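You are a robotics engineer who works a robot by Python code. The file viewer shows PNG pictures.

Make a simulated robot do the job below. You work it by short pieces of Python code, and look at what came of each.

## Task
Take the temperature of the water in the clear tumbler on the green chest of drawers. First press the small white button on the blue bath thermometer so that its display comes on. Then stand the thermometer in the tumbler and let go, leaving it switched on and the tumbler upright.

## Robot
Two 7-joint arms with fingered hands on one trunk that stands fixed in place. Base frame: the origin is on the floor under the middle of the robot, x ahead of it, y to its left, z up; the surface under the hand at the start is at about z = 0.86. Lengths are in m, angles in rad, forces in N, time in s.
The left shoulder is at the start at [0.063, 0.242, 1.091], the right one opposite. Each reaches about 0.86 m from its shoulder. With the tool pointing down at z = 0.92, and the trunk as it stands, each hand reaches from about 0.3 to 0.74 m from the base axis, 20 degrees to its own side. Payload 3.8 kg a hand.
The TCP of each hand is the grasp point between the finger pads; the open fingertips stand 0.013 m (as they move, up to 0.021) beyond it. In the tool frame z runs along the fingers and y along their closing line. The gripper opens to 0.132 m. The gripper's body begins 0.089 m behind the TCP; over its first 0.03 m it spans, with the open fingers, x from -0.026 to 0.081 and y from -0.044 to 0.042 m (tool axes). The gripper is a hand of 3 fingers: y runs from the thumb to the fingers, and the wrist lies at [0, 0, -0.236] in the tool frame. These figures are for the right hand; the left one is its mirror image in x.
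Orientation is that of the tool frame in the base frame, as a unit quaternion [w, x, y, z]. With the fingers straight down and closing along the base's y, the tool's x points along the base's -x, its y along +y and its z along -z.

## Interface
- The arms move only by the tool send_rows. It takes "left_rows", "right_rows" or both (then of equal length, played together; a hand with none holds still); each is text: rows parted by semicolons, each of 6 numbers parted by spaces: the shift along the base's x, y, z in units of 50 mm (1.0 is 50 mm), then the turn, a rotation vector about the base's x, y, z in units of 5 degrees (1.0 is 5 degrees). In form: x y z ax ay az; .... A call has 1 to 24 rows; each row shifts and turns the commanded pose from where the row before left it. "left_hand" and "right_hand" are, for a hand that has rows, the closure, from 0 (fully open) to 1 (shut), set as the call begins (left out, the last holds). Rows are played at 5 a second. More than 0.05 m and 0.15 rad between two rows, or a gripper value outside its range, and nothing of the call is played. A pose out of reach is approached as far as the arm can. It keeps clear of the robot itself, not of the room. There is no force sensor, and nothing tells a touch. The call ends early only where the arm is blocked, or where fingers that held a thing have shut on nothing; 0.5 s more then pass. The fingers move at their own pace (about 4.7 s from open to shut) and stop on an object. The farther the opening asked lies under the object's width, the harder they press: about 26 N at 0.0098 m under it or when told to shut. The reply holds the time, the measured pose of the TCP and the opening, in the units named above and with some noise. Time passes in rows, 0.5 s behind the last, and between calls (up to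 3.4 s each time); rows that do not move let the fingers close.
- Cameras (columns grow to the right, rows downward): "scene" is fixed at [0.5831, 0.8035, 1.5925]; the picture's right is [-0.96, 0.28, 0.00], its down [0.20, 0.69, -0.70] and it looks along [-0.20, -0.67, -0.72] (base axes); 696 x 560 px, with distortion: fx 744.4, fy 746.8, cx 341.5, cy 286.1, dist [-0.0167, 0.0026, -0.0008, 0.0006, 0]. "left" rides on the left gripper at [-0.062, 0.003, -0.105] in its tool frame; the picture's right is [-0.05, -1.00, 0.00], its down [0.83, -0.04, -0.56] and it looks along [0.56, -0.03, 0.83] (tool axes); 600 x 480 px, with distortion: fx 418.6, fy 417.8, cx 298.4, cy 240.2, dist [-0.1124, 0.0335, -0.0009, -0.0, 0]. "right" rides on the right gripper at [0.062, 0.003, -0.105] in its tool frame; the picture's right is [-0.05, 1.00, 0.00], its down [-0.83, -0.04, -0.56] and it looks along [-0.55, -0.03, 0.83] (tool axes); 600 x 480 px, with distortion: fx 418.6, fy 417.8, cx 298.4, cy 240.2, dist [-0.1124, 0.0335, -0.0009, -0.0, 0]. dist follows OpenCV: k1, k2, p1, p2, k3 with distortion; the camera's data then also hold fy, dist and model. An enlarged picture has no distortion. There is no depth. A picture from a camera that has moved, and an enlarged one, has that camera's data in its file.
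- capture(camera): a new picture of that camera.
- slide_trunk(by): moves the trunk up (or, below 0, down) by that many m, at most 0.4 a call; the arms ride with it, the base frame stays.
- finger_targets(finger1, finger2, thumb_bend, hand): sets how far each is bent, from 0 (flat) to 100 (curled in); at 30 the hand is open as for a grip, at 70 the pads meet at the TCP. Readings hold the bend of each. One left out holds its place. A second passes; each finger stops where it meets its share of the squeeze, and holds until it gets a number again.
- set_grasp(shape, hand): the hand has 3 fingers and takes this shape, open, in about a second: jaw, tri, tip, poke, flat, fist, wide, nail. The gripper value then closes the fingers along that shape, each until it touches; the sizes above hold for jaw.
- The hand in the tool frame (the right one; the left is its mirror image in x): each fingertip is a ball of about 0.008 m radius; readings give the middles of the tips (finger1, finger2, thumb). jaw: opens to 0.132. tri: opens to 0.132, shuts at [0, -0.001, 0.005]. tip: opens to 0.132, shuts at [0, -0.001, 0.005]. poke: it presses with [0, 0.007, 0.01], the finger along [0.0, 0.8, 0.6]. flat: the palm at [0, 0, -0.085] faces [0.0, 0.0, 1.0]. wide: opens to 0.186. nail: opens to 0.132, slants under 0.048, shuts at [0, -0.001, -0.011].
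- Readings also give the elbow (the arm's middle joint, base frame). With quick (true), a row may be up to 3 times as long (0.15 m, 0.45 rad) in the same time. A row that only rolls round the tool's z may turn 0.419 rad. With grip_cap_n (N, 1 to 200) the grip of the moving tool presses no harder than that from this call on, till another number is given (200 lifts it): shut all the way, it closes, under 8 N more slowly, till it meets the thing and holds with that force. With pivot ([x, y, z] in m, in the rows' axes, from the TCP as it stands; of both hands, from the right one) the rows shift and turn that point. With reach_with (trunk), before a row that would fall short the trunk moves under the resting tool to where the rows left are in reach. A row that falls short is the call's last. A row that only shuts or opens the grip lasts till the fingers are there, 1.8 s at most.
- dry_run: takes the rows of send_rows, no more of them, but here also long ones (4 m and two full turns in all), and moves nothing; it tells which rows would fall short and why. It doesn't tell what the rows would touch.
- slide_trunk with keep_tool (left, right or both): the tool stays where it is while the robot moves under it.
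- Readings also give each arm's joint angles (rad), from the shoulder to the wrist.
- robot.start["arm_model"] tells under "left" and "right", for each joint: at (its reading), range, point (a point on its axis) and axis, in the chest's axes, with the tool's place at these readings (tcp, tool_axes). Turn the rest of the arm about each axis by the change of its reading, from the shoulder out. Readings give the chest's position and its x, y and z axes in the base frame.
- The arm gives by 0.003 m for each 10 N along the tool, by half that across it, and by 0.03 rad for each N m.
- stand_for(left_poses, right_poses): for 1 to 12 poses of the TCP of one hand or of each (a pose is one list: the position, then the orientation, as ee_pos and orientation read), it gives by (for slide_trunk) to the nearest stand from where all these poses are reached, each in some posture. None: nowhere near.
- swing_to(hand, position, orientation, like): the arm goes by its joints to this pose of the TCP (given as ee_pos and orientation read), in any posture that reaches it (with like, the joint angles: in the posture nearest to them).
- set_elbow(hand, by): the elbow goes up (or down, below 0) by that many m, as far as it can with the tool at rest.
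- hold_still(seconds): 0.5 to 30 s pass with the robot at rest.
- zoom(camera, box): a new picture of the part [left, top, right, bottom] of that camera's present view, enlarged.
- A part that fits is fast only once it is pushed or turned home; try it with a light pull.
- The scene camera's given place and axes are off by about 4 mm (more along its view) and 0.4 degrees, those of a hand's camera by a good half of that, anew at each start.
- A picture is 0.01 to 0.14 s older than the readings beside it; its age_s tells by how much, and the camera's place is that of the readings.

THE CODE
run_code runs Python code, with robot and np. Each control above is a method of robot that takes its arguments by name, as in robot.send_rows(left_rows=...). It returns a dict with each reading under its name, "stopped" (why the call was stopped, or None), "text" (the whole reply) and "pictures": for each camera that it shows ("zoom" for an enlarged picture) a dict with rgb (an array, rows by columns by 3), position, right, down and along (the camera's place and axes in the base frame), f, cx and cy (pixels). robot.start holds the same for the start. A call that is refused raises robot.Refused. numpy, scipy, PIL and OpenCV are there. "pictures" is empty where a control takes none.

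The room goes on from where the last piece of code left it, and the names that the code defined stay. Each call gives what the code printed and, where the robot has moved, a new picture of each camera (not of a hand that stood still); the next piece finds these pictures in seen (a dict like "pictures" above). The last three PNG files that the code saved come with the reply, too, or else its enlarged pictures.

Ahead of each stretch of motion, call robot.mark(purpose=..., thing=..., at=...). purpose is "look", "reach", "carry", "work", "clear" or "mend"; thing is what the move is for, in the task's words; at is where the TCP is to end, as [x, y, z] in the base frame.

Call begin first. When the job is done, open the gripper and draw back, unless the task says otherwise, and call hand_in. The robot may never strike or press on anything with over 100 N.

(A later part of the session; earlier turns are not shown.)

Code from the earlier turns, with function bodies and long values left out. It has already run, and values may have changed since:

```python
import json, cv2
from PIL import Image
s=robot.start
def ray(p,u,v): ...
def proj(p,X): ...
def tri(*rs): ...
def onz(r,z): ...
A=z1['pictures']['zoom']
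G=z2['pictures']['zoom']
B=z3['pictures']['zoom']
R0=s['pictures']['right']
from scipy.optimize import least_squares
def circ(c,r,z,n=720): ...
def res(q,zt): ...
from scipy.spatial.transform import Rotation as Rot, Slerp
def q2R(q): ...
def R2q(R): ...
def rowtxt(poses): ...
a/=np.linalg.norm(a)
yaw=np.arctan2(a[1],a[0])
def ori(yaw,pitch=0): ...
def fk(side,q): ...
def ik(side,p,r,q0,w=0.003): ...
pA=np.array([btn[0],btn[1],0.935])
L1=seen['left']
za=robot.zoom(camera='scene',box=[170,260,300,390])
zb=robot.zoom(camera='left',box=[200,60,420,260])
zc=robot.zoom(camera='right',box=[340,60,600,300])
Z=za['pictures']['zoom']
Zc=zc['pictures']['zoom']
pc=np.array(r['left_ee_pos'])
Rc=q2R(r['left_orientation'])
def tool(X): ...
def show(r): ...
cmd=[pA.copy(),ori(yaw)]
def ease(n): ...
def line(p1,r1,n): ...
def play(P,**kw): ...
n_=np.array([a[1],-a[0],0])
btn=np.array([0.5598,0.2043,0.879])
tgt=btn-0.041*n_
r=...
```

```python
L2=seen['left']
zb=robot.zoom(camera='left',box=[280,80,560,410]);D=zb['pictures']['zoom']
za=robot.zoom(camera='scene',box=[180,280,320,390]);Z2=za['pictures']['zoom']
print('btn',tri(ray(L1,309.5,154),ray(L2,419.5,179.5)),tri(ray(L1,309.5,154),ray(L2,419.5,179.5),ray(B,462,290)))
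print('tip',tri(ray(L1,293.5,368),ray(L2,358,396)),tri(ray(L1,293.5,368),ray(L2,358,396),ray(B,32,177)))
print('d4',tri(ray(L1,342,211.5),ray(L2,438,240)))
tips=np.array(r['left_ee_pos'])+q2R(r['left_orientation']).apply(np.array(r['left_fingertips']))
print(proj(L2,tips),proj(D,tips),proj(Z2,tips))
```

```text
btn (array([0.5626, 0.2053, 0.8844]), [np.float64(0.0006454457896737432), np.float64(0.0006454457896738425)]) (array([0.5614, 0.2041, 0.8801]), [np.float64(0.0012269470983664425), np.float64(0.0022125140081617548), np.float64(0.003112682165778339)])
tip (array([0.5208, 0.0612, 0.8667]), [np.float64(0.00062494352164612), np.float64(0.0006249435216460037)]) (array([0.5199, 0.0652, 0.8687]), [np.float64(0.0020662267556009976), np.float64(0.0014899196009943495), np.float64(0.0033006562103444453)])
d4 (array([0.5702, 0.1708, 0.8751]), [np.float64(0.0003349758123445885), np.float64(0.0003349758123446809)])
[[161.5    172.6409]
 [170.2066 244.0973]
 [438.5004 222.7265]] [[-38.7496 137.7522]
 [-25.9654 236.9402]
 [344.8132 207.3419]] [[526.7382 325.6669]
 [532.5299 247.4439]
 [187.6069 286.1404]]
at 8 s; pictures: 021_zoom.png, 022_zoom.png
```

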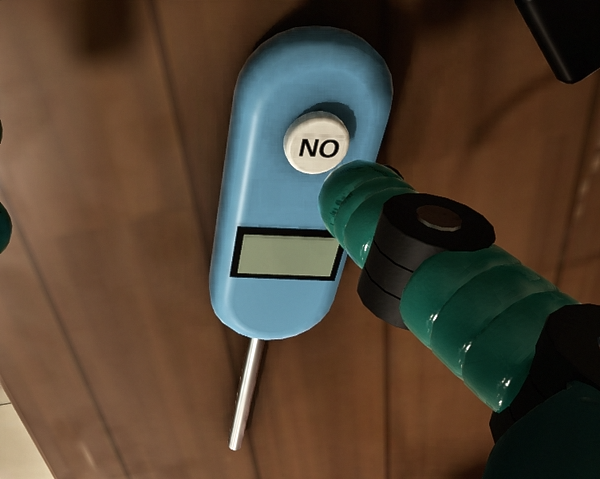

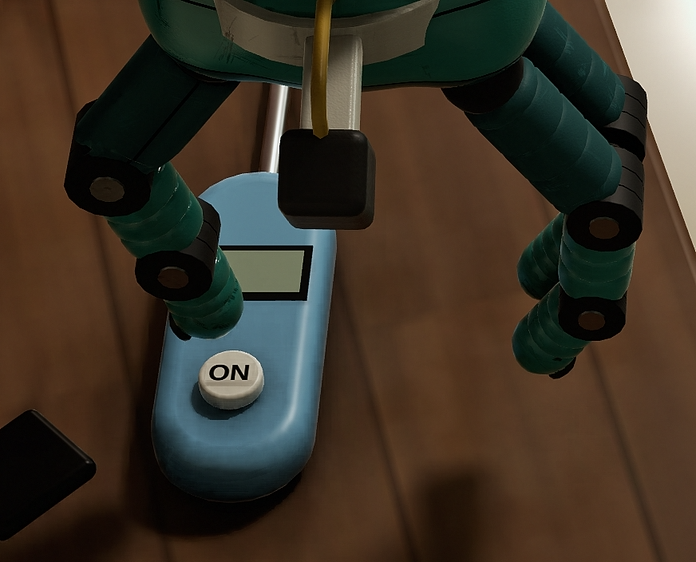

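```python
rs=ray(Z2,231-20,374-20);rl=ray(L2,419.5-2,179.5+5);rl1=ray(L1,309.5-2,154+5);rr=ray(B,462,290)
print(tri(rs,rr),tri(rl,rr),tri(rs,rl),tri(rl,rl1),tri(rs,rl,rl1,rr),sep='\n')
rt=np.array(s['right_ee_pos'])+q2R(s['right_orientation']).apply(np.array(s['right_fingertips']));print(proj(R0,rt))
```

```text
(array([0.5585, 0.2036, 0.8823]), [np.float64(0.0013369949458041665), np.float64(0.0013369949458044686)])
(array([0.5601, 0.2038, 0.8817]), [np.float64(0.002497487159045956), np.float64(0.0024974871590459015)])
(array([0.5605, 0.207 , 0.8884]), [np.float64(0.0009080868740983689), np.float64(0.0009080868740985862)])
(array([0.5615, 0.204 , 0.8855]), [np.float64(0.0007456879381440289), np.float64(0.0007456879381441464)])
(array([0.5601, 0.2032, 0.8825]), [np.float64(0.0004887362301053155), np.float64(0.0022161202464404807), np.float64(0.00138958319242648), np.float64(0.0029570585599907493)])
[[546.423  163.9578]
 [526.7455 235.9843]
 [ 55.1171 225.9137]]
at 8 s; pictures: none, as the robot has not moved
```

```python
tgt=cmd[0]+np.array([-0.0012,0,0]);tgt[2]=0.8895
robot.mark(purpose='work',thing='small white button on the blue bath thermometer',at=tgt.tolist())
r=play(line(tgt,ori(yaw),6))
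zb=robot.zoom(camera='left',box=[300,100,600,420])
za=robot.zoom(camera='scene',box=[180,290,320,400])
```

```text
stopped None t 9.7
left_ee_pos [0.5194, 0.216, 0.8921]
left_orientation [0.003, -0.6, 0.8, -0.004]
left_grip_width 0.0649
left_bend [50.0, 50.0, 50.0]
left_fingertips [[-0.0121, 0.0394, 0.0047], [0.0124, 0.0396, 0.0043], [0.0001, -0.0415, 0.0043]]
left_joint angles [1.861, 1.22, -1.346, 1.77, -1.457, 1.485, 0.682]
left_elbow [0.3234, 0.4445, 1.1491]
chest position [0.0325, -0.0003, 1.1011]
tips [[0.485  0.2386 0.887 ]
 [0.478  0.2152 0.8874]
 [0.5593 0.2043 0.8882]]
at 10 s; pictures: scene, left, 024_zoom.png, 025_zoom.png
```

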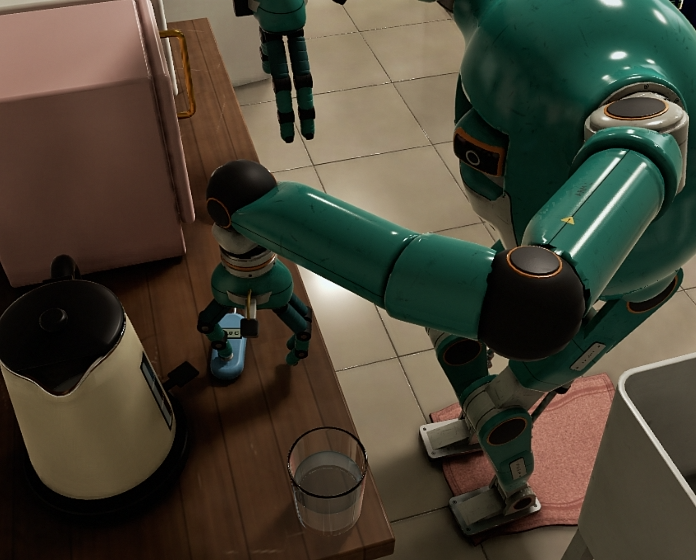

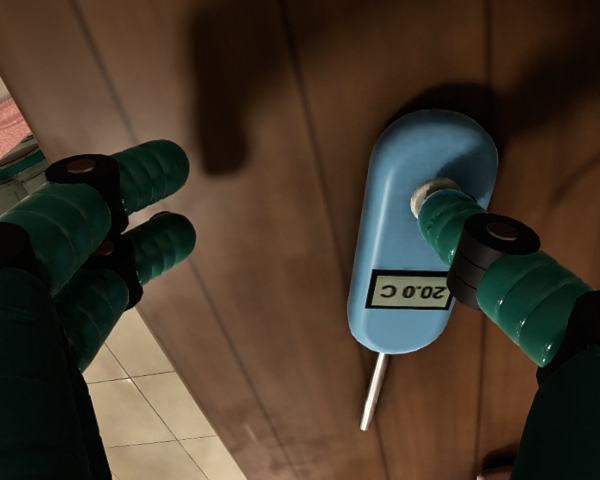

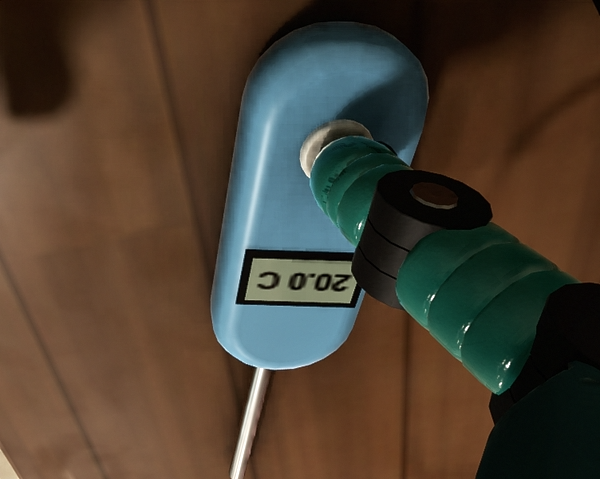

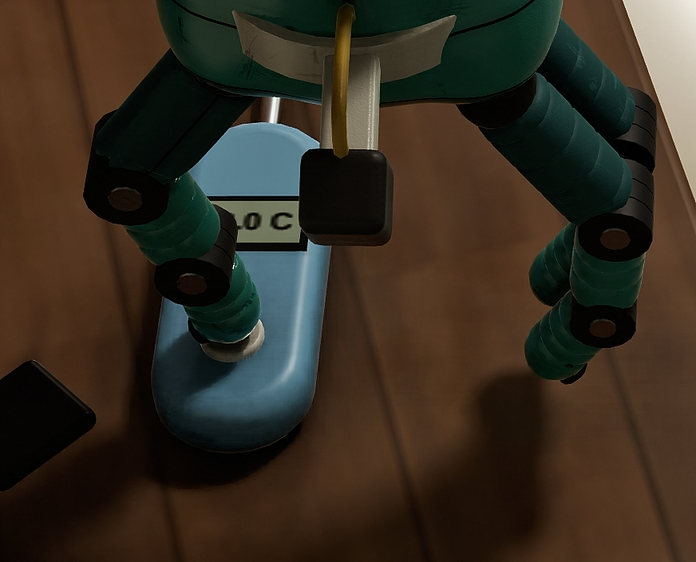

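```python
L3=seen['left']
def sn(X): d=X-np.array([0.5605,0.204,0]);return np.array([d@a,d@n_])
for nm,uv in [('L1',(231,105)),('L2',(210,285)),('R1',(391,110)),('R2',(339,285)),('butt',(323,26)),('nose',(258,340)),('tip',(234,449))]:
    X=onz(ray(D,uv[0]-2,uv[1]+7),0.869);print(nm,X,sn(X))
X=onz(ray(D,318-2,147+7),0.8825);print('btn',X,sn(X))
for nm,uv in [('L1',(370,165)),('L2',(348,305)),('R1',(497,165)),('R2',(448,320)),('butt',(438,109)),('nose',(384,353)),('tip',(364,430))]:
    X=onz(ray(L3,uv[0]-1,uv[1]+5),0.869);print(nm,X,sn(X))
print('tip',tri(ray(L3,363,435),ray(L1,292.5,373),ray(B,32,177)),tri(ray(A,385-17,61-17),ray(B,32,177)))
print('lever',tri(ray(L1,446,110+5),ray(L2,586,136+5)),tri(ray(L1,403,52+5),ray(L2,551,77+5)))
```

```text
L1 [0.5427 0.2142 0.869 ] [ 0.0048 -0.0199]
L2 [0.5258 0.1522 0.869 ] [-0.0594 -0.0189]
R1 [0.5857 0.2026 0.869 ] [0.0056 0.0246]
R2 [0.5683 0.1422 0.869 ] [-0.0572  0.0247]
butt [0.5689 0.2299 0.869 ] [0.0272 0.0009]
nose [0.5382 0.1227 0.869 ] [-0.0843  0.0013]
tip [0.5199 0.0607 0.869 ] [-0.1489  0.0009]
btn [0.5625 0.2032 0.8825] [-0.0002  0.0021]
L1 [0.5442 0.2156 0.869 ] [ 0.0067 -0.0189]
L2 [0.5267 0.1549 0.869 ] [-0.0566 -0.0188]
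R1 [0.5869 0.206  0.869 ] [0.0093 0.0248]
R2 [0.5679 0.1351 0.869 ] [-0.0641  0.0263]
butt [0.5679 0.2298 0.869 ] [ 0.0269 -0.0001]
nose [0.538  0.1208 0.869 ] [-0.0862  0.0016]
tip [0.5202 0.058  0.869 ] [-0.1515  0.0019]
tip (array([0.5189, 0.0649, 0.8725]), [np.float64(0.0016865188562623966), np.float64(0.0021704560390392925), np.float64(0.0037774319555826286)]) (array([0.5185, 0.0658, 0.8682]), [np.float64(0.0017278101964414475), np.float64(0.001727810196441533)])
lever (array([0.6124, 0.215 , 0.8994]), [np.float64(0.0008311395173285574), np.float64(0.0008311395173284737)]) (array([0.5996, 0.2365, 0.8997]), [np.float64(0.0001625445166584867), np.float64(0.0001625445166584351)])
at 10 s; pictures: none, as the robot has not moved
```

```python
from math import comb
def bez(Cs,t):
    n=len(Cs)-1;return sum(comb(n,i)*t**i*(1-t)**(n-i)*np.array(c,float) for i,c in enumerate(Cs))
g=np.array([0.5605,0.204,0.874])-0.012*a+0.0015*n_
p=cmd[0].copy()
Cs=[p,p+[0,0,0.024],g+[0,0,0.05],g]
P=[(bez(Cs,t),ori(yaw)) for t in ease(11)]
print(np.array([[*sn(q[0]),q[0][2]] for q in P]))
robot.mark(purpose='reach',thing='blue bath thermometer',at=g.tolist())
r=play(P)
za=robot.zoom(camera='scene',box=[160,300,300,410])
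zc=robot.zoom(camera='right',box=[360,100,540,260])
```

```text
[[-0.0002 -0.0429  0.8895]
 [-0.0003 -0.0428  0.8912]
 [-0.0005 -0.042   0.8954]
 [-0.0013 -0.039   0.901 ]
 [-0.0028 -0.0333  0.9062]
 [-0.0049 -0.0252  0.9093]
 [-0.0073 -0.0162  0.9087]
 [-0.0095 -0.0081  0.904 ]
 [-0.011  -0.0024  0.8956]
 [-0.0117  0.0005  0.8857]
 [-0.012   0.0014  0.8774]
 [-0.012   0.0015  0.874 ]]
stopped None t 12.2
left_ee_pos [0.5587, 0.1927, 0.8755]
left_orientation [0.0, -0.6, 0.8, 0.0]
left_grip_width 0.0656
left_bend [50.0, 50.0, 50.0]
left_fingertips [[-0.0121, 0.0394, 0.0047], [0.0124, 0.0396, 0.0043], [-0.0004, -0.0416, 0.0048]]
left_joint angles [1.855, 1.072, -1.356, 1.569, -1.484, 1.489, 0.623]
left_elbow [0.3517, 0.4072, 1.1313]
chest position [0.0326, 0.0007, 1.1012]
tips [[0.5243 0.2153 0.8708]
 [0.5172 0.1919 0.8712]
 [0.5987 0.1814 0.8707]]
at 12 s; pictures: scene, left, 028_zoom.png, 029_zoom.png
```

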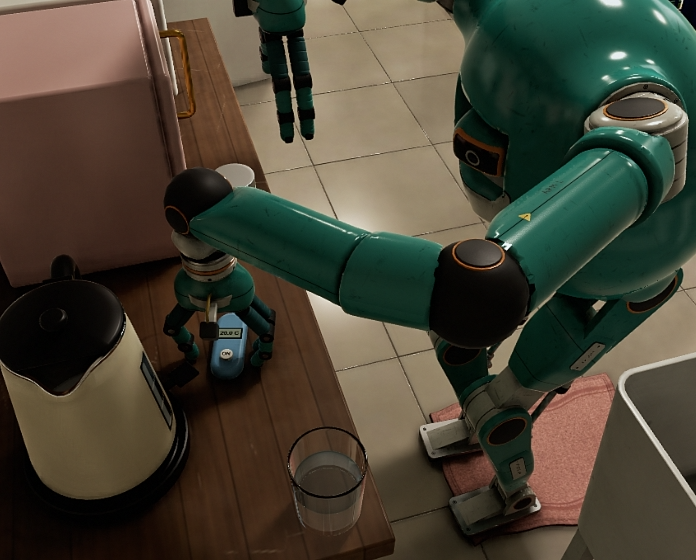

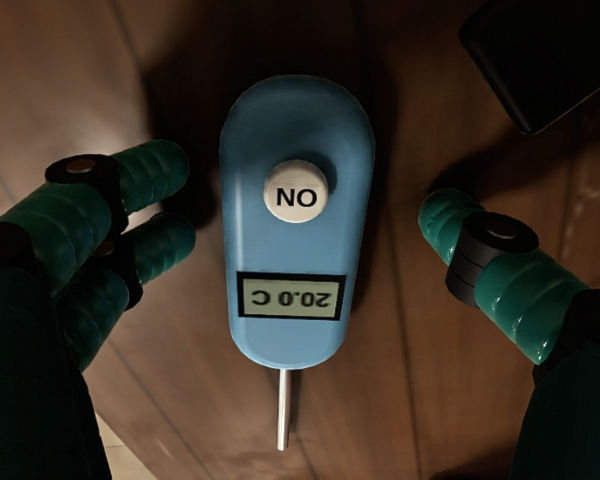

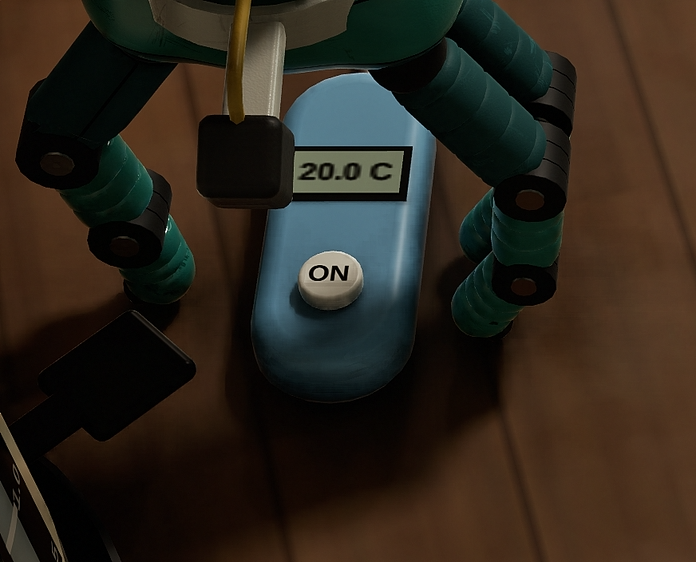

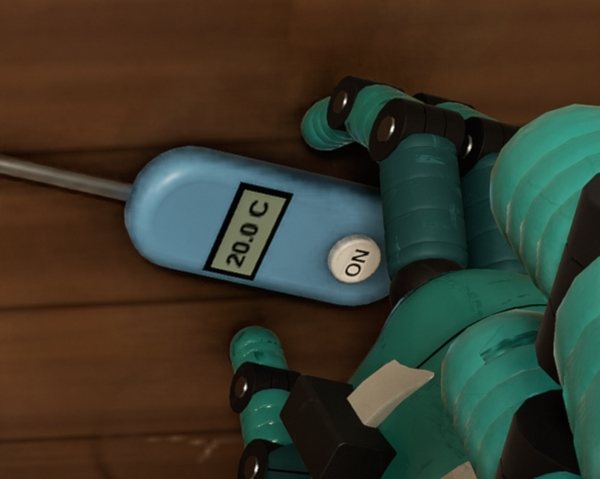

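```python
L4=seen['left']
g2=g-0.002*n_
robot.mark(purpose='reach',thing='blue bath thermometer',at=g2.tolist())
r=play(line(g2,ori(yaw),6),left_hand=1.0,grip_cap_n=14)
za=robot.zoom(camera='scene',box=[160,300,300,410])
```

```text
stopped None t 15.0
left_ee_pos [0.5552, 0.1926, 0.8743]
left_orientation [0.001, -0.6, 0.8, -0.001]
left_grip_width 0.0359
left_bend [59.0, 59.0, 60.0]
left_fingertips [[-0.0127, 0.0257, 0.0048], [0.0121, 0.0258, 0.005], [0.0002, -0.0261, 0.004]]
left_joint angles [1.854, 1.077, -1.354, 1.58, -1.485, 1.487, 0.628]
left_elbow [0.3528, 0.4117, 1.1341]
chest position [0.0326, 0.0007, 1.1012]
tips [[0.5341 0.212  0.8694]
 [0.5271 0.1882 0.8692]
 [0.5802 0.1851 0.8704]]
at 15 s; pictures: scene, left, 032_zoom.png
```

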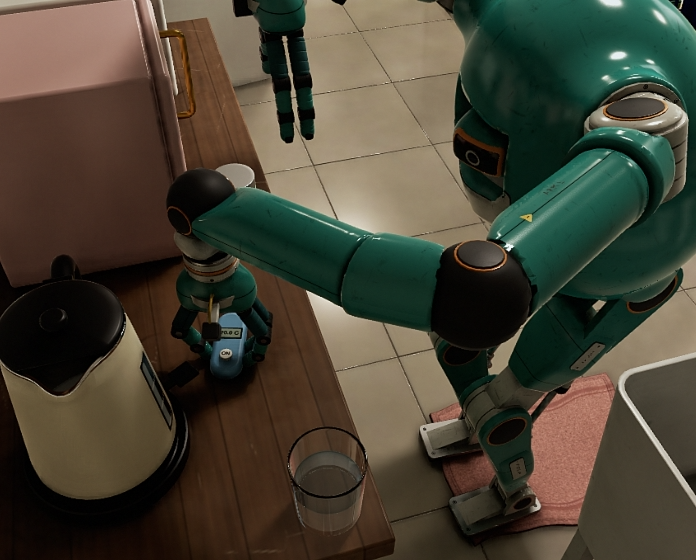

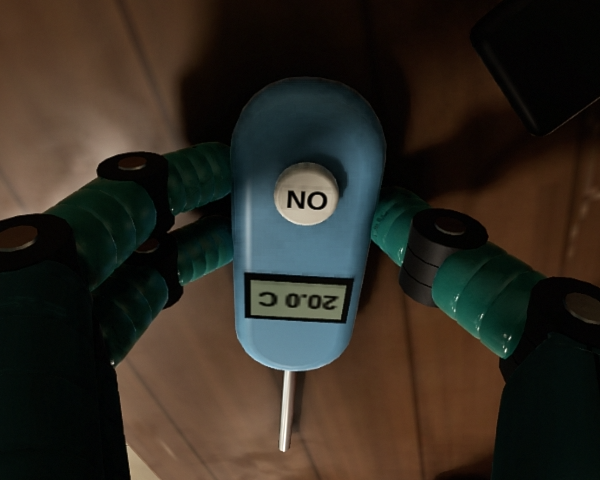

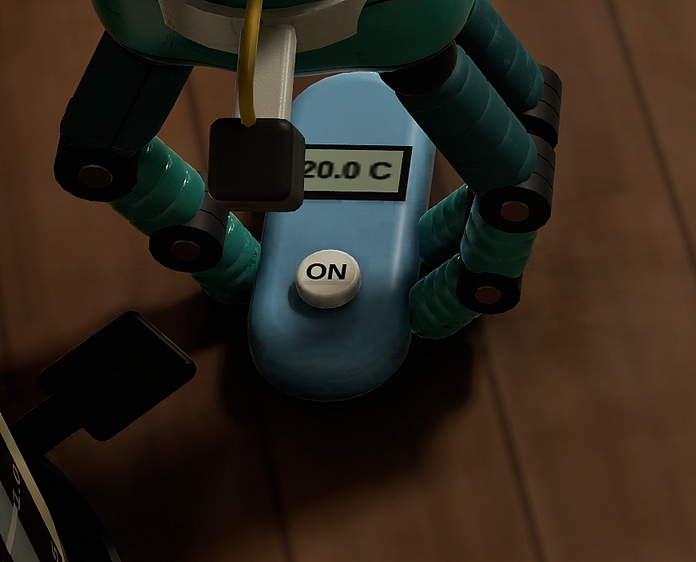

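```python
L5=seen['left']
Gc=dict(G);k=20*G['f']/Z2['f'];Gc['cx']+=k;Gc['cy']+=k
G_=G;G=Gc
o=least_squares(res,[0.49,0.42,0.04,0.086,0.037,0.046],args=(0.86,),x_scale=0.01,diff_step=1e-3);print(o.x);G=G_
cup=np.array([o.x[0],o.x[1],0.86])
tipT=np.array([0.135,-0.002,0.005])
fy=np.radians(30);u=np.array([np.cos(fy),np.sin(fy),0])
R1=ori(fy,np.radians(68));p1=cup+[0,0,0.086+0.025]-0.008*u-R1.apply(tipT);print(p1)
p=cmd[0].copy()
Cs=[p,p+[0,0,0.12],np.array([0.51,0.30,1.10]),p1]
ts=ease(22);P=[]
for t in ts:
    w=np.clip((t-0.15)/0.85,0,1)**1.5
    P.append((bez(Cs,t),ori(yaw+(fy-yaw)*w,np.radians(68)*w)))
for q,R in P: print(q,'tip',q+R.apply(tipT),'wrist',q+R.apply([0,0,-0.236]))
print(robot.dry_run(left_rows=rowtxt(P+[(cup+[0,0,0.012]-0.028*u-ori(fy,np.radians(56)).apply(tipT),ori(fy,np.radians(56)))]))['text'])
```

```text
[0.4893 0.4197 0.0404 0.0851 0.0374 0.0456]
[0.5212 0.4404 1.098 ]
[0.5567 0.1926 0.874 ] tip [0.521  0.0624 0.869 ] wrist [0.5567 0.1926 1.11  ]
[0.5567 0.1926 0.8762] tip [0.521  0.0624 0.8712] wrist [0.5567 0.1926 1.1122]
[0.5566 0.1928 0.8824] tip [0.5209 0.0626 0.8774] wrist [0.5566 0.1928 1.1184]
[0.5563 0.1934 0.8921] tip [0.5206 0.0632 0.8871] wrist [0.5563 0.1934 1.1281]
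[0.5557 0.195  0.905 ] tip [0.52   0.0648 0.9   ] wrist [0.5557 0.195  1.141 ]
[0.5545 0.198  0.9204] tip [0.5188 0.0678 0.9154] wrist [0.5545 0.198  1.1564]
[0.5526 0.2029 0.9378] tip [0.5162 0.0729 0.9316] wrist [0.552  0.2009 1.1737]
[0.5501 0.21   0.9565] tip [0.5111 0.0811 0.946 ] wrist [0.5472 0.201  1.1923]
[0.5469 0.2197 0.9758] tip [0.5041 0.0926 0.9589] wrist [0.5399 0.2    1.2109]
[0.5431 0.2319 0.9953] tip [0.4958 0.108  0.97  ] wrist [0.5299 0.1989 1.2286]
[0.539  0.2467 1.0141] tip [0.4866 0.1273 0.9789] wrist [0.5169 0.1985 1.2441]
[0.5347 0.2639 1.0318] tip [0.4774 0.1507 0.9854] wrist [0.5008 0.1994 1.2562]
[0.5307 0.2829 1.0477] tip [0.4691 0.1777 0.9894] wrist [0.4819 0.2027 1.2642]
[0.527  0.3034 1.0616] tip [0.4624 0.2079 0.9912] wrist [0.4607 0.2089 1.2674]
[0.5239 0.3248 1.0731] tip [0.4581 0.2401 0.9909] wrist [0.4381 0.2186 1.2656]
[0.5217 0.3463 1.0822] tip [0.4565 0.2732 0.9891] wrist [0.4155 0.2319 1.2592]
[0.5202 0.3673 1.0889] tip [0.4577 0.3055 0.9863] wrist [0.394  0.2482 1.2489]
[0.5195 0.3869 1.0934] tip [0.4612 0.3358 0.9828] wrist [0.3749 0.2666 1.236 ]
[0.5195 0.4045 1.0962] tip [0.4663 0.3626 0.9792] wrist [0.3591 0.2855 1.2219]
[0.5199 0.4193 1.0975] tip [0.4721 0.3848 0.976 ] wrist [0.3469 0.3032 1.2083]
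[0.5205 0.4307 1.098 ] tip [0.4773 0.4016 0.9733] wrist [0.3384 0.3178 1.1969]
[0.521  0.4379 1.0981] tip [0.481  0.4121 0.9716] wrist [0.3334 0.3275 1.1892]
[0.5212 0.4404 1.098 ] tip [0.4824 0.4157 0.971 ] wrist [0.3317 0.331  1.1865]
every row is in reach
left fingertips at the last pose, as now bent (base frame): [[0.522, 0.471, 0.994], [0.511, 0.464, 0.974], [0.542, 0.422, 0.985]]
at 15 s; pictures: scene
```

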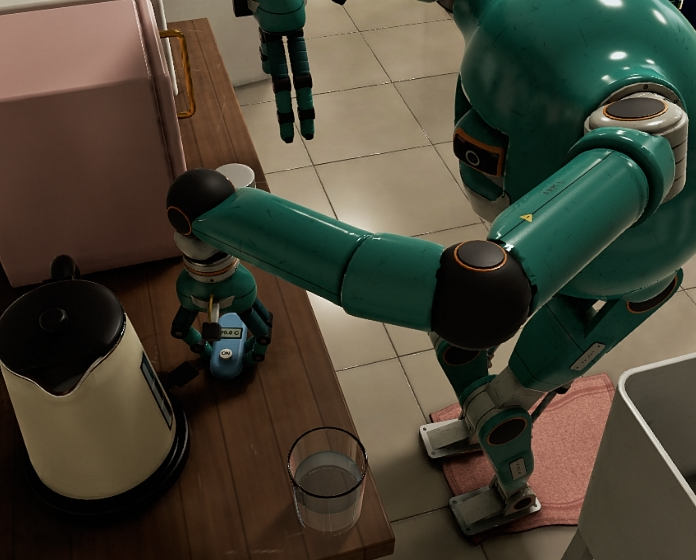

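```python
robot.mark(purpose='carry',thing='blue bath thermometer',at=p1.tolist())
r=play(P[:6])
```

```text
stopped None t 16.4
left_ee_pos [0.552, 0.1974, 0.9198]
left_orientation [0.0, -0.599, 0.801, -0.001]
left_grip_width 0.0359
left_bend [59.0, 59.0, 60.0]
left_fingertips [[-0.0127, 0.0257, 0.0048], [0.0121, 0.0258, 0.005], [0.0002, -0.0261, 0.004]]
left_joint angles [1.916, 1.114, -1.316, 1.59, -1.433, 1.567, 0.621]
left_elbow [0.3486, 0.4153, 1.151]
chest position [0.0326, 0.0007, 1.1012]
tips [[0.5309 0.2168 0.9149]
 [0.5238 0.1931 0.9148]
 [0.577  0.1898 0.9158]]
at 16 s; pictures: scene, left
```

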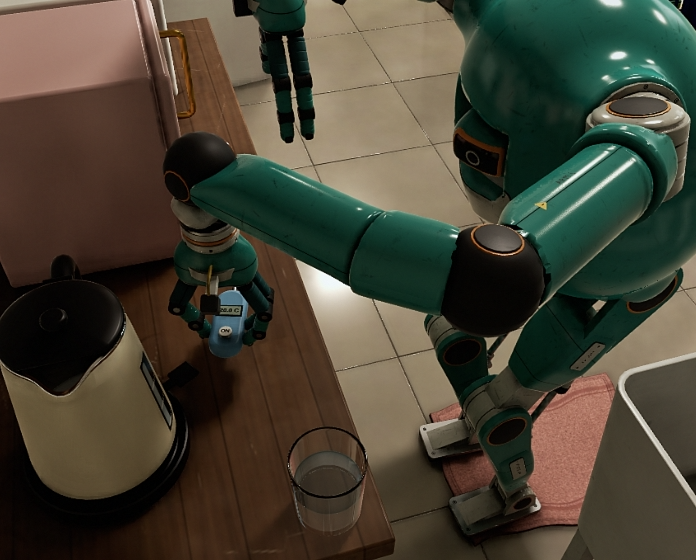

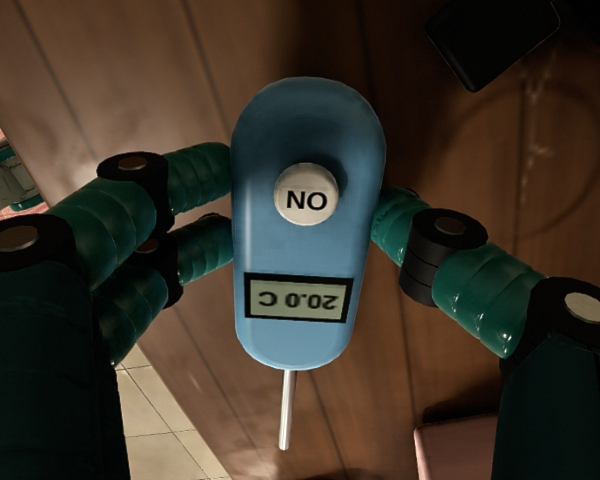

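```python
tt=np.linspace(5/22,1,21);tt=tt*tt*(3-2*tt);P2=[(cmd[0].copy(),cmd[1])]
for t in tt[1:]:
    w=np.clip((t-0.15)/0.85,0,1)**1.5
    P2.append((bez(Cs,t),ori(yaw+(fy-yaw)*w,np.radians(68)*w)))
r=play(P2)
za=robot.zoom(camera='scene',box=[200,300,440,550]);Z3=za['pictures']['zoom']
```

```text
stopped None t 20.7
left_ee_pos [0.5212, 0.441, 1.099]
left_orientation [0.538, -0.215, 0.802, 0.145]
left_grip_width 0.0345
left_bend [59.0, 59.0, 60.0]
left_fingertips [[-0.0127, 0.0257, 0.0048], [0.0121, 0.0258, 0.005], [0.0002, -0.0261, 0.004]]
left_joint angles [2.091, 1.953, -1.508, 2.4, -2.456, 1.388, 0.012]
left_elbow [0.1223, 0.5412, 1.2014]
chest position [0.0324, 0.0008, 1.1017]
tips [[0.5163 0.4679 1.109 ]
 [0.5083 0.4634 1.0859]
 [0.5374 0.4202 1.0973]]
at 21 s; pictures: scene, left, 039_zoom.png
```

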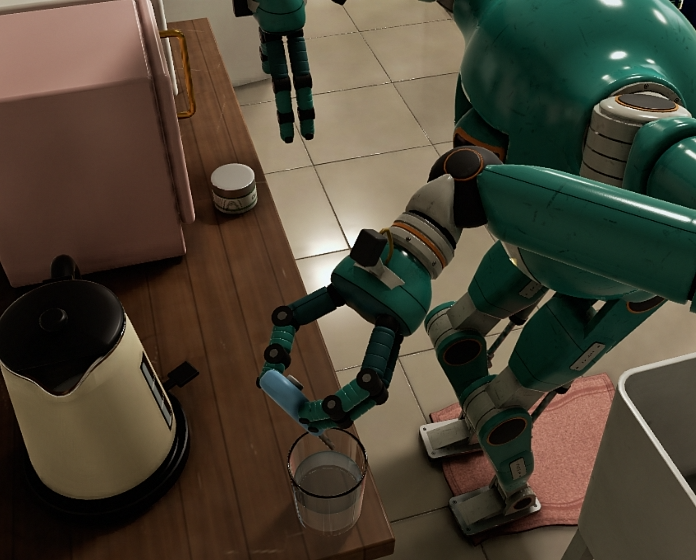

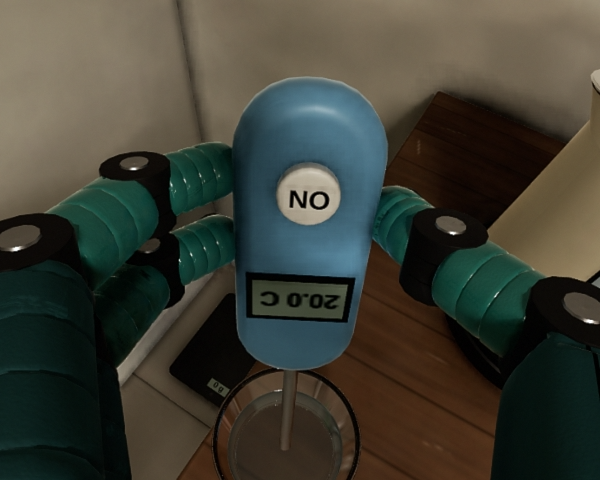

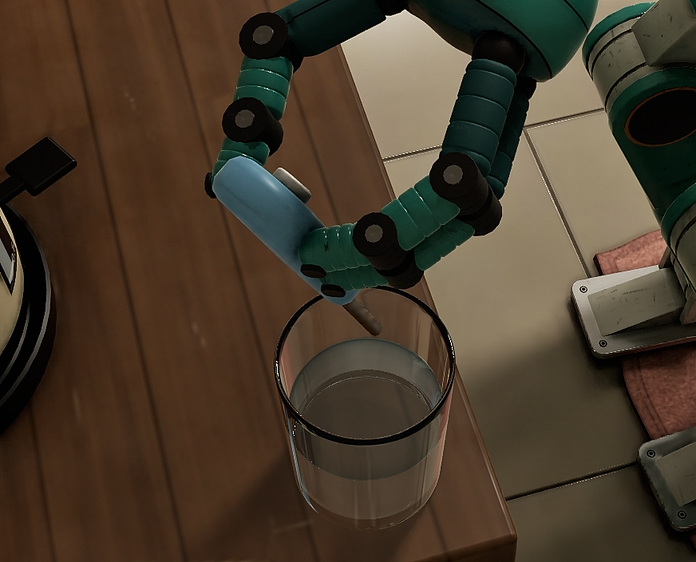

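```python
L6=seen['left'];S6=seen['scene']
zb=robot.zoom(camera='left',box=[195,330,385,480]);E=zb['pictures']['zoom']
zg=robot.zoom(camera='scene',box=[272,422,388,538]);G2=zg['pictures']['zoom']
pc=np.array(r['left_ee_pos']);Rc=q2R(r['left_orientation'])
def corr(p,du,dv,f0):
    q=dict(p);q['cx']=p['cx']+du*p['f']/f0;q['cy']=p['cy']+dv*p['f']/f0;return q
cs=lambda p:corr(p,20,20,Z2['f'])
cl=lambda p:corr(p,1,-4,418.6)
X,e=tri(ray(cs(Z3),377,331),ray(cl(L6),284.5,449));print(X,e,tool(X))
X,e=tri(ray(cs(Z3),377,331),ray(L6,284.5,449));print(X,e,tool(X))
print(proj(cl(L6),pc+Rc.apply(tipT)),proj(cs(Z3),pc+Rc.apply(tipT)))
im=np.ascontiguousarray(E['rgb']).copy()
for rr_,zz in ((0.0404,0.9451),(0.036,0.9056)):
    for uv in proj(cl(E),circ(cup,rr_,zz,90)): cv2.circle(im,(int(uv[0]),int(uv[1])),1,(0,255,0),-1)
Image.fromarray(im).save('ov.png')
Image.fromarray((255*(G2['rgb']/255.)**0.6).astype(np.uint8)).save('cup.png')
```

```text
[0.482  0.417  0.9617] [np.float64(0.0008190420341655461), np.float64(0.0008190420341656197)] [ 0.1445 -0.0013  0.0095]
[0.4829 0.4178 0.9635] [np.float64(5.3895277945004995e-05), np.float64(5.389527794508252e-05)] [ 0.1423 -0.0011  0.01  ]
[[287.6848 446.6353]] [[378.1659 316.1646]]
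at 21 s; pictures: ov.png, cup.png
```

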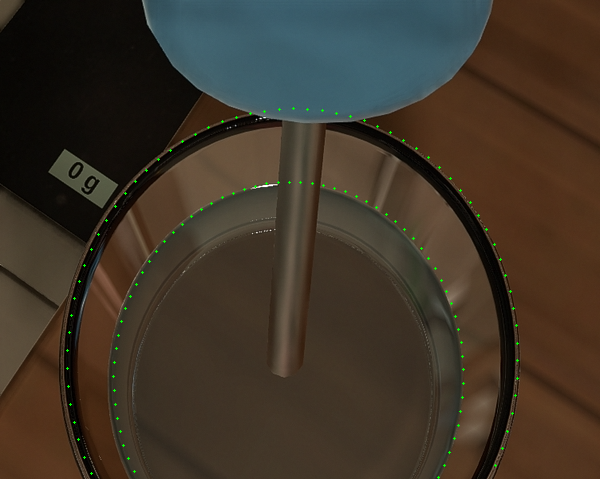

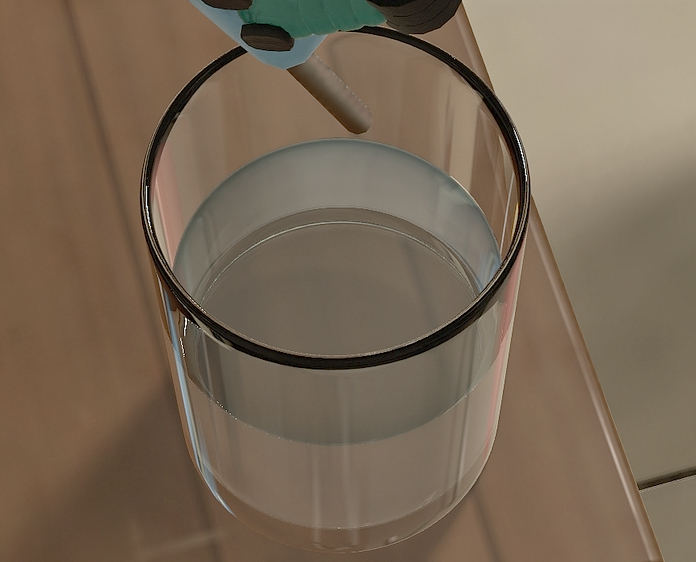

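```python
tips=pc+Rc.apply(np.array(r['left_fingertips']))
zs=robot.zoom(camera='scene',box=[245,355,365,460]);Z4=zs['pictures']['zoom']
im=(255*(Z4['rgb']/255.)**0.6).astype(np.uint8).copy()
for X in tips:
    uv=proj(cs(Z4),X)[0];cv2.circle(im,(int(uv[0]),int(uv[1])),int(0.0085*Z4['f']/((X-Z4['position'])@Z4['along'])),(255,0,0),1)
for x in (-0.04,0.07,0.135,0.14):
    uv=proj(cs(Z4),pc+Rc.apply([x,-0.001,0.006]))[0];cv2.circle(im,(int(uv[0]),int(uv[1])),3,(255,255,0),-1)
Image.fromarray(im).save('ov.png')
for rr_ in (0.0374,0.0345):
    for h in (0,0.004,0.008,0.012):
        uv=proj(cs(G2),circ(cup,rr_,0.86+h));ue=proj(cl(E),circ(cup,rr_,0.86+h));print(rr_,h,uv[:,1].min().round(),uv[:,1].max().round(),'E',ue[:,1].min().round(),ue[:,0].min().round(),ue[:,0].max().round())
```

```text
0.0374 0 243.0 552.0 E 222.0 126.0 443.0
0.0374 0.004 234.0 543.0 E 218.0 125.0 445.0
0.0374 0.008 225.0 534.0 E 214.0 123.0 448.0
0.0374 0.012 216.0 526.0 E 211.0 122.0 450.0
0.0345 0 255.0 539.0 E 234.0 139.0 431.0
0.0345 0.004 245.0 530.0 E 230.0 138.0 433.0
0.0345 0.008 236.0 522.0 E 227.0 136.0 435.0
0.0345 0.012 227.0 513.0 E 223.0 135.0 437.0
at 21 s; pictures: ov.png
```

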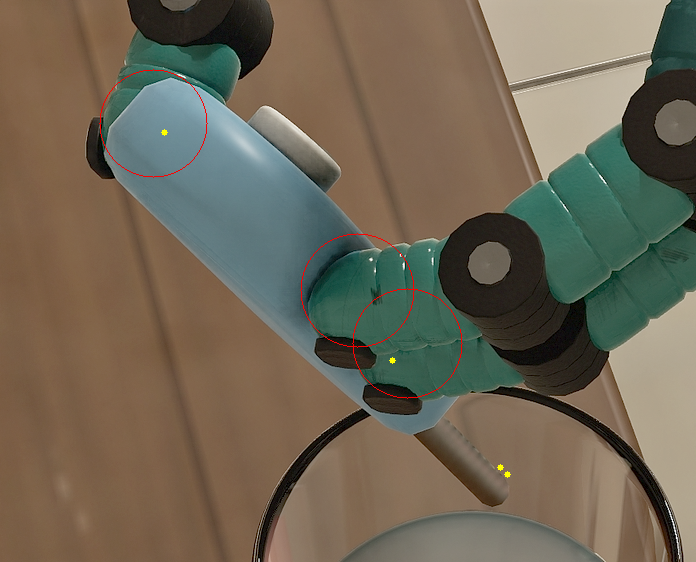

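```python
tipT=np.array([0.139,-0.001,0.007])
t0=cmd[0]+cmd[1].apply(tipT)
t1=cup+[0,0,0.0155]-0.029*u
P3=[]
for t in ease(16):
    R=ori(fy,np.radians(68+(54.5-68)*t));tp=t0+(t1-t0)*t
    P3.append((tp-R.apply(tipT),R))
robot.mark(purpose='carry',thing='blue bath thermometer',at=P3[-1][0].tolist())
r=play(P3)
za=robot.zoom(camera='scene',box=[240,400,400,545]);Z5=za['pictures']['zoom']
zb=robot.zoom(camera='left',box=[160,260,430,480]);E2=zb['pictures']['zoom']
```

```text
stopped None t 24.3
left_ee_pos [0.5288, 0.4435, 0.9926]
left_orientation [0.443, -0.228, 0.859, 0.118]
left_grip_width 0.0347
left_bend [59.0, 59.0, 60.0]
left_fingertips [[-0.0127, 0.0257, 0.0048], [0.0121, 0.0258, 0.005], [0.0002, -0.0261, 0.004]]
left_joint angles [1.93, 1.887, -1.573, 2.314, -2.403, 1.25, 0.066]
left_elbow [0.1442, 0.5413, 1.1936]
chest position [0.0324, 0.0007, 1.1017]
tips [[0.5258 0.4714 1.0002]
 [0.5134 0.4644 0.9799]
 [0.5445 0.4224 0.9901]]
at 24 s; pictures: scene, left, 045_zoom.png, 046_zoom.png
```

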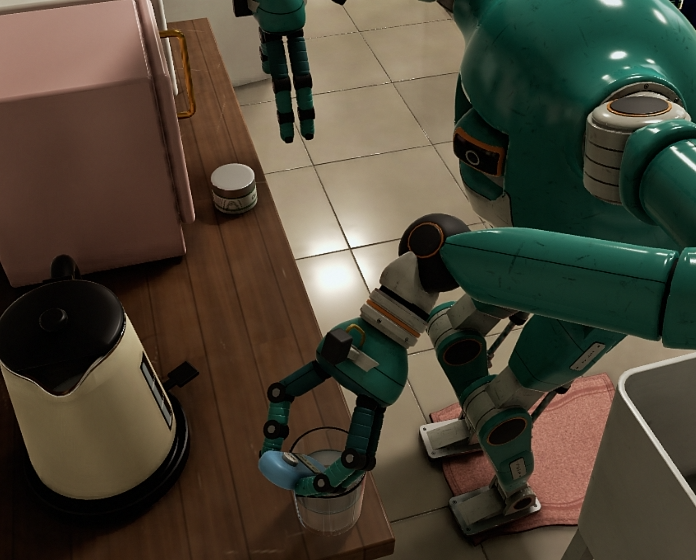

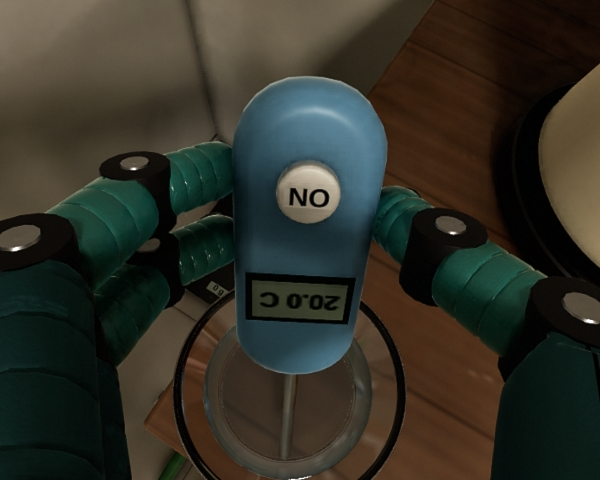

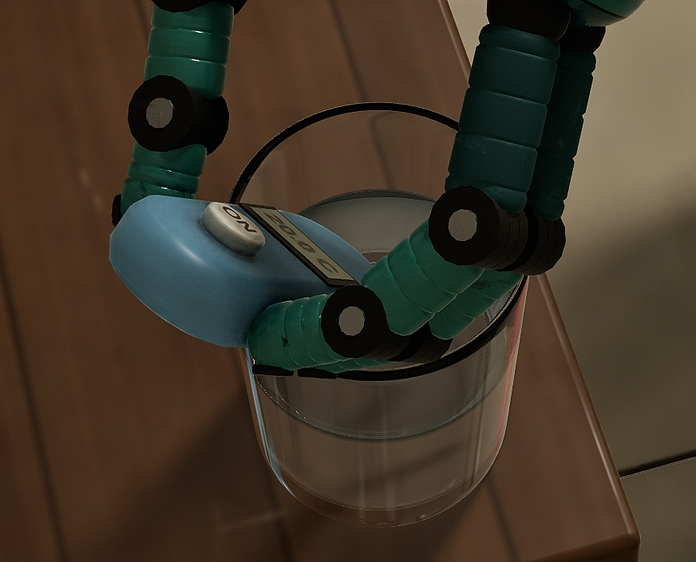

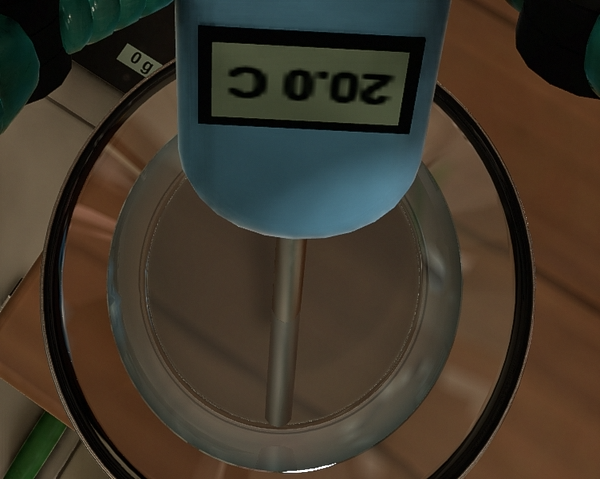

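```python
L7=seen['left'];S7=seen['scene']
pc=np.array(r['left_ee_pos']);Rc=q2R(r['left_orientation'])
v_=np.array([-u[1],u[0],0])
def cf(X): d=X-cup;return np.array([d@u,d@v_,d[2]])
o_,d_=ray(cl(E2),278,425)
gc=pc+Rc.apply([0,0,0.004])
for Lg in (0.135,0.139,0.143):
    b=(gc-o_)@d_;t=b+np.sqrt(b*b-np.sum((gc-o_)**2)+Lg**2);X=o_+t*d_;print(Lg,tool(X),cf(X))
def fitc(obs,x0):
    def f(q):
        return [np.linalg.norm(onz(ray(p,*uv),q[3])[:2]-q[:2])-q[2] for p,uv in obs]
    o=least_squares(f,x0);return o.x,np.round(o.fun*1000,1)
e1,e2,g2_=cl(E),cl(E2),cs(G2)
print('inner',fitc([(e2,(146,280)),(e2,(423,275)),(e2,(280,427)),(e2,(180,378)),(e2,(385,380)),(e1,(262,231)),(e1,(132,380)),(e1,(438,370)),(e1,(400,272)),(g2_,(335,223)),(g2_,(240,255)),(g2_,(430,252))],[*cup[:2],0.035,0.87]))
print('rim',fitc([(e2,(42,300)),(e2,(535,290)),(e2,(108,478)),(e2,(463,478)),(e2,(175,62)),(e1,(60,360)),(e1,(521,350)),(e1,(255,114))],[*cup[:2],0.04,0.945]))
ims=[]
for S in (S6,S7):
    ims.append(cv2.resize((255*(S['rgb'][415:545,270:390]/255.)**0.6).astype(np.uint8),None,fx=5,fy=5,interpolation=cv2.INTER_CUBIC))
Image.fromarray(np.hstack(ims)).save('cmp.png')
im=(255*(E2['rgb']/255.)**0.6).astype(np.uint8).copy()
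for rr_,zz in ((0.0404,0.9451),):
    for uv in proj(e2,circ(cup,rr_,zz,90)): cv2.circle(im,(int(uv[0]),int(uv[1])),1,(0,255,0),-1)
Image.fromarray(im).save('ov.png')
zg=robot.zoom(camera='scene',box=[272,422,388,538]);G3=zg['pictures']['zoom']
Image.fromarray((255*(G3['rgb']/255.)**0.6).astype(np.uint8)).save('cup.png')
```

```text
0.135 [ 0.1349 -0.0013 -0.0021] [-0.0338 -0.      0.0239]
0.139 [ 0.1389 -0.0014  0.    ] [-0.0344 -0.0001  0.0194]
0.143 [ 0.143  -0.0015  0.0021] [-0.0351 -0.0002  0.0148]
inner (array([0.4891, 0.4188, 0.0353, 0.8703]), array([-0.3, -0.1,  0.1,  0.1,  0.1, -0.8,  0.9, -0.7,  0.7,  0.3,  0.7,
       -1. ]))
rim (array([0.4877, 0.4188, 0.04  , 0.9529]), array([-0.2,  0.6, -0.2,  0. ,  0.3,  0.4, -0.5, -0.4]))
at 24 s; pictures: cmp.png, ov.png, cup.png
```

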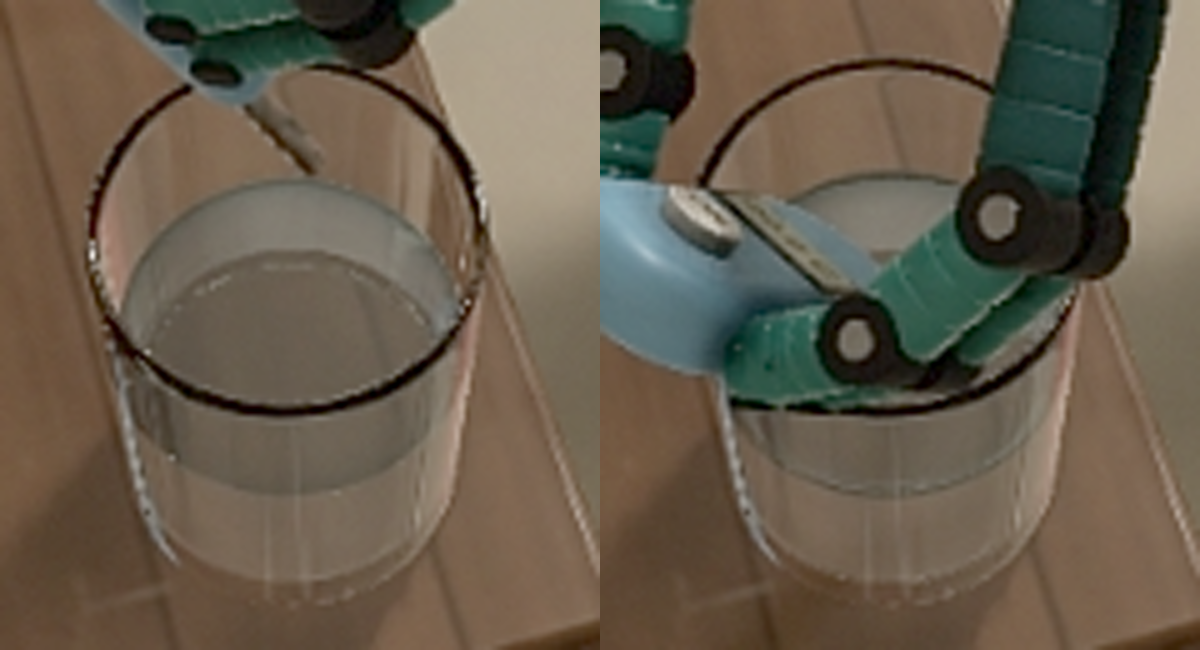

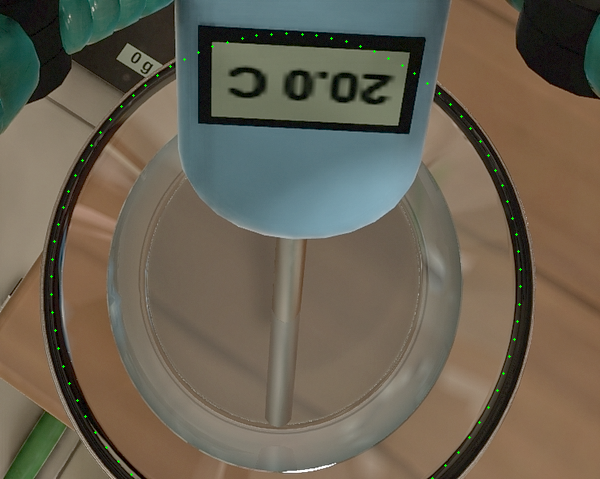

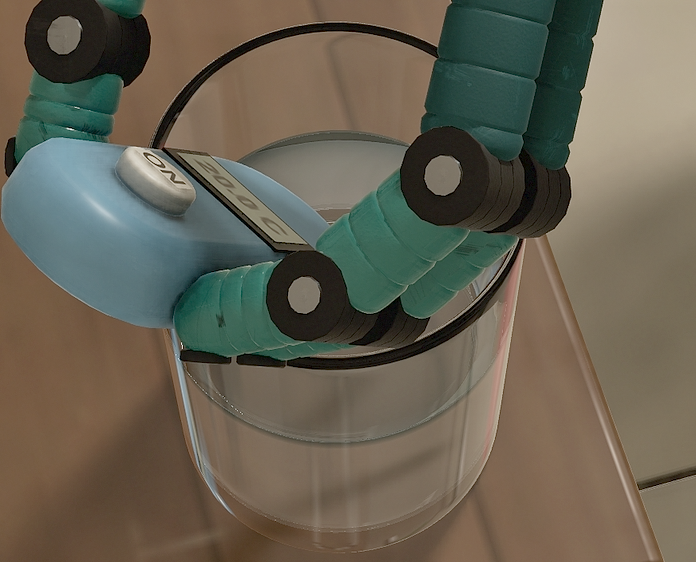

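```python
tipT=np.array([0.139,-0.001,0.0])
t0=cmd[0]+cmd[1].apply(tipT);t1=t0+0.0012*u+[0,0,-0.0055]
P4=[]
for t in ease(4):
    R=ori(fy,np.radians(54.5+2.9*t));P4.append((t0+(t1-t0)*t-R.apply(tipT),R))
robot.mark(purpose='carry',thing='blue bath thermometer',at=P4[-1][0].tolist())
r=play(P4)
zg=robot.zoom(camera='scene',box=[272,422,388,538])
zb=robot.zoom(camera='left',box=[160,260,430,480]);E3=zb['pictures']['zoom']
```

```text
stopped None t 25.3
left_ee_pos [0.5245, 0.4412, 0.9904]
left_orientation [0.462, -0.228, 0.848, 0.124]
left_grip_width 0.0345
left_bend [59.0, 59.0, 60.0]
left_fingertips [[-0.0127, 0.0257, 0.0048], [0.0121, 0.0258, 0.005], [0.0002, -0.0261, 0.004]]
left_joint angles [1.908, 1.885, -1.581, 2.353, -2.482, 1.276, 0.129]
left_elbow [0.1417, 0.5416, 1.1931]
chest position [0.0324, 0.0008, 1.1017]
tips [[0.5211 0.4689 0.9985]
 [0.5095 0.4623 0.9775]
 [0.5404 0.4202 0.9881]]
at 25 s; pictures: scene, left, 050_zoom.png, 051_zoom.png
```

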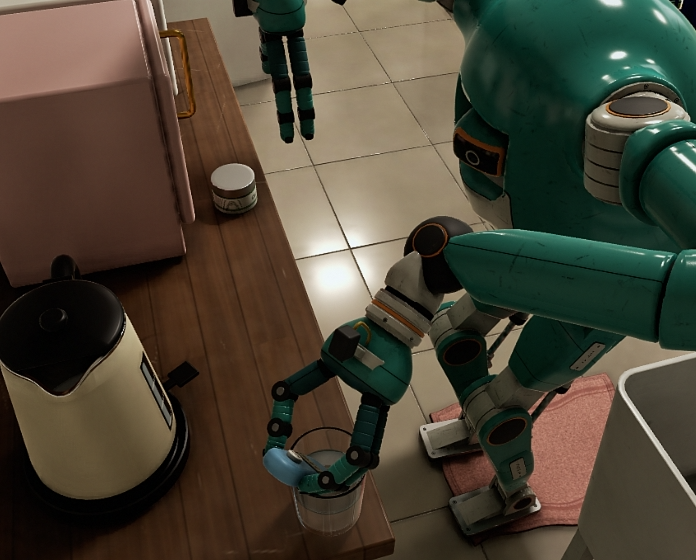

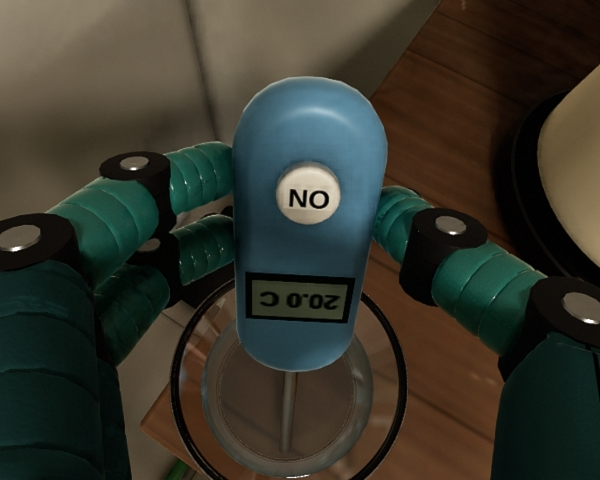

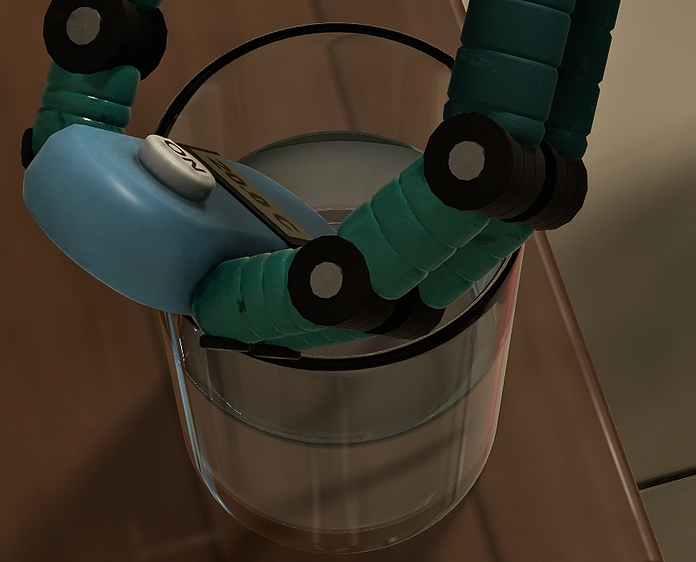

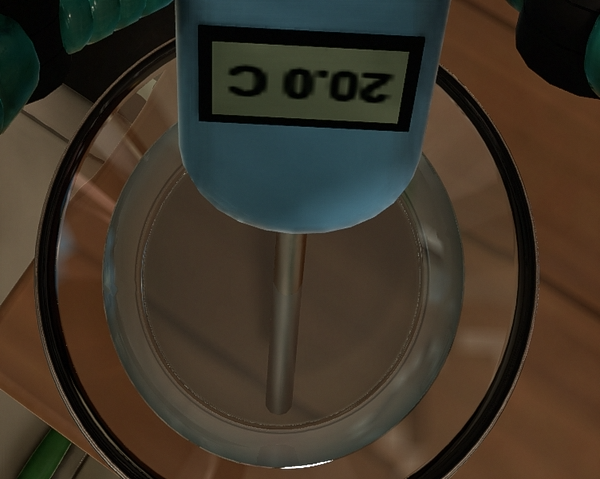

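```python
robot.mark(purpose='clear',thing='blue bath thermometer',at=cmd[0].tolist())
r=play([(cmd[0],cmd[1])]*4,left_hand=0.45)
zg=robot.zoom(camera='scene',box=[240,400,400,545])
```

```text
stopped None t 27.1
left_ee_pos [0.5249, 0.4411, 0.9907]
left_orientation [0.462, -0.228, 0.848, 0.124]
left_grip_width 0.0717
left_bend [48.0, 48.0, 49.0]
left_fingertips [[-0.0122, 0.0435, 0.0052], [0.0125, 0.0437, 0.0055], [0.0004, -0.0457, 0.0039]]
left_joint angles [1.909, 1.885, -1.581, 2.353, -2.482, 1.276, 0.129]
left_elbow [0.1417, 0.5416, 1.1931]
chest position [0.0325, 0.0007, 1.1017]
tips [[0.5126 0.4842 0.9981]
 [0.5011 0.4778 0.9772]
 [0.5505 0.4031 0.9883]]
at 27 s; pictures: scene, left, 054_zoom.png
```

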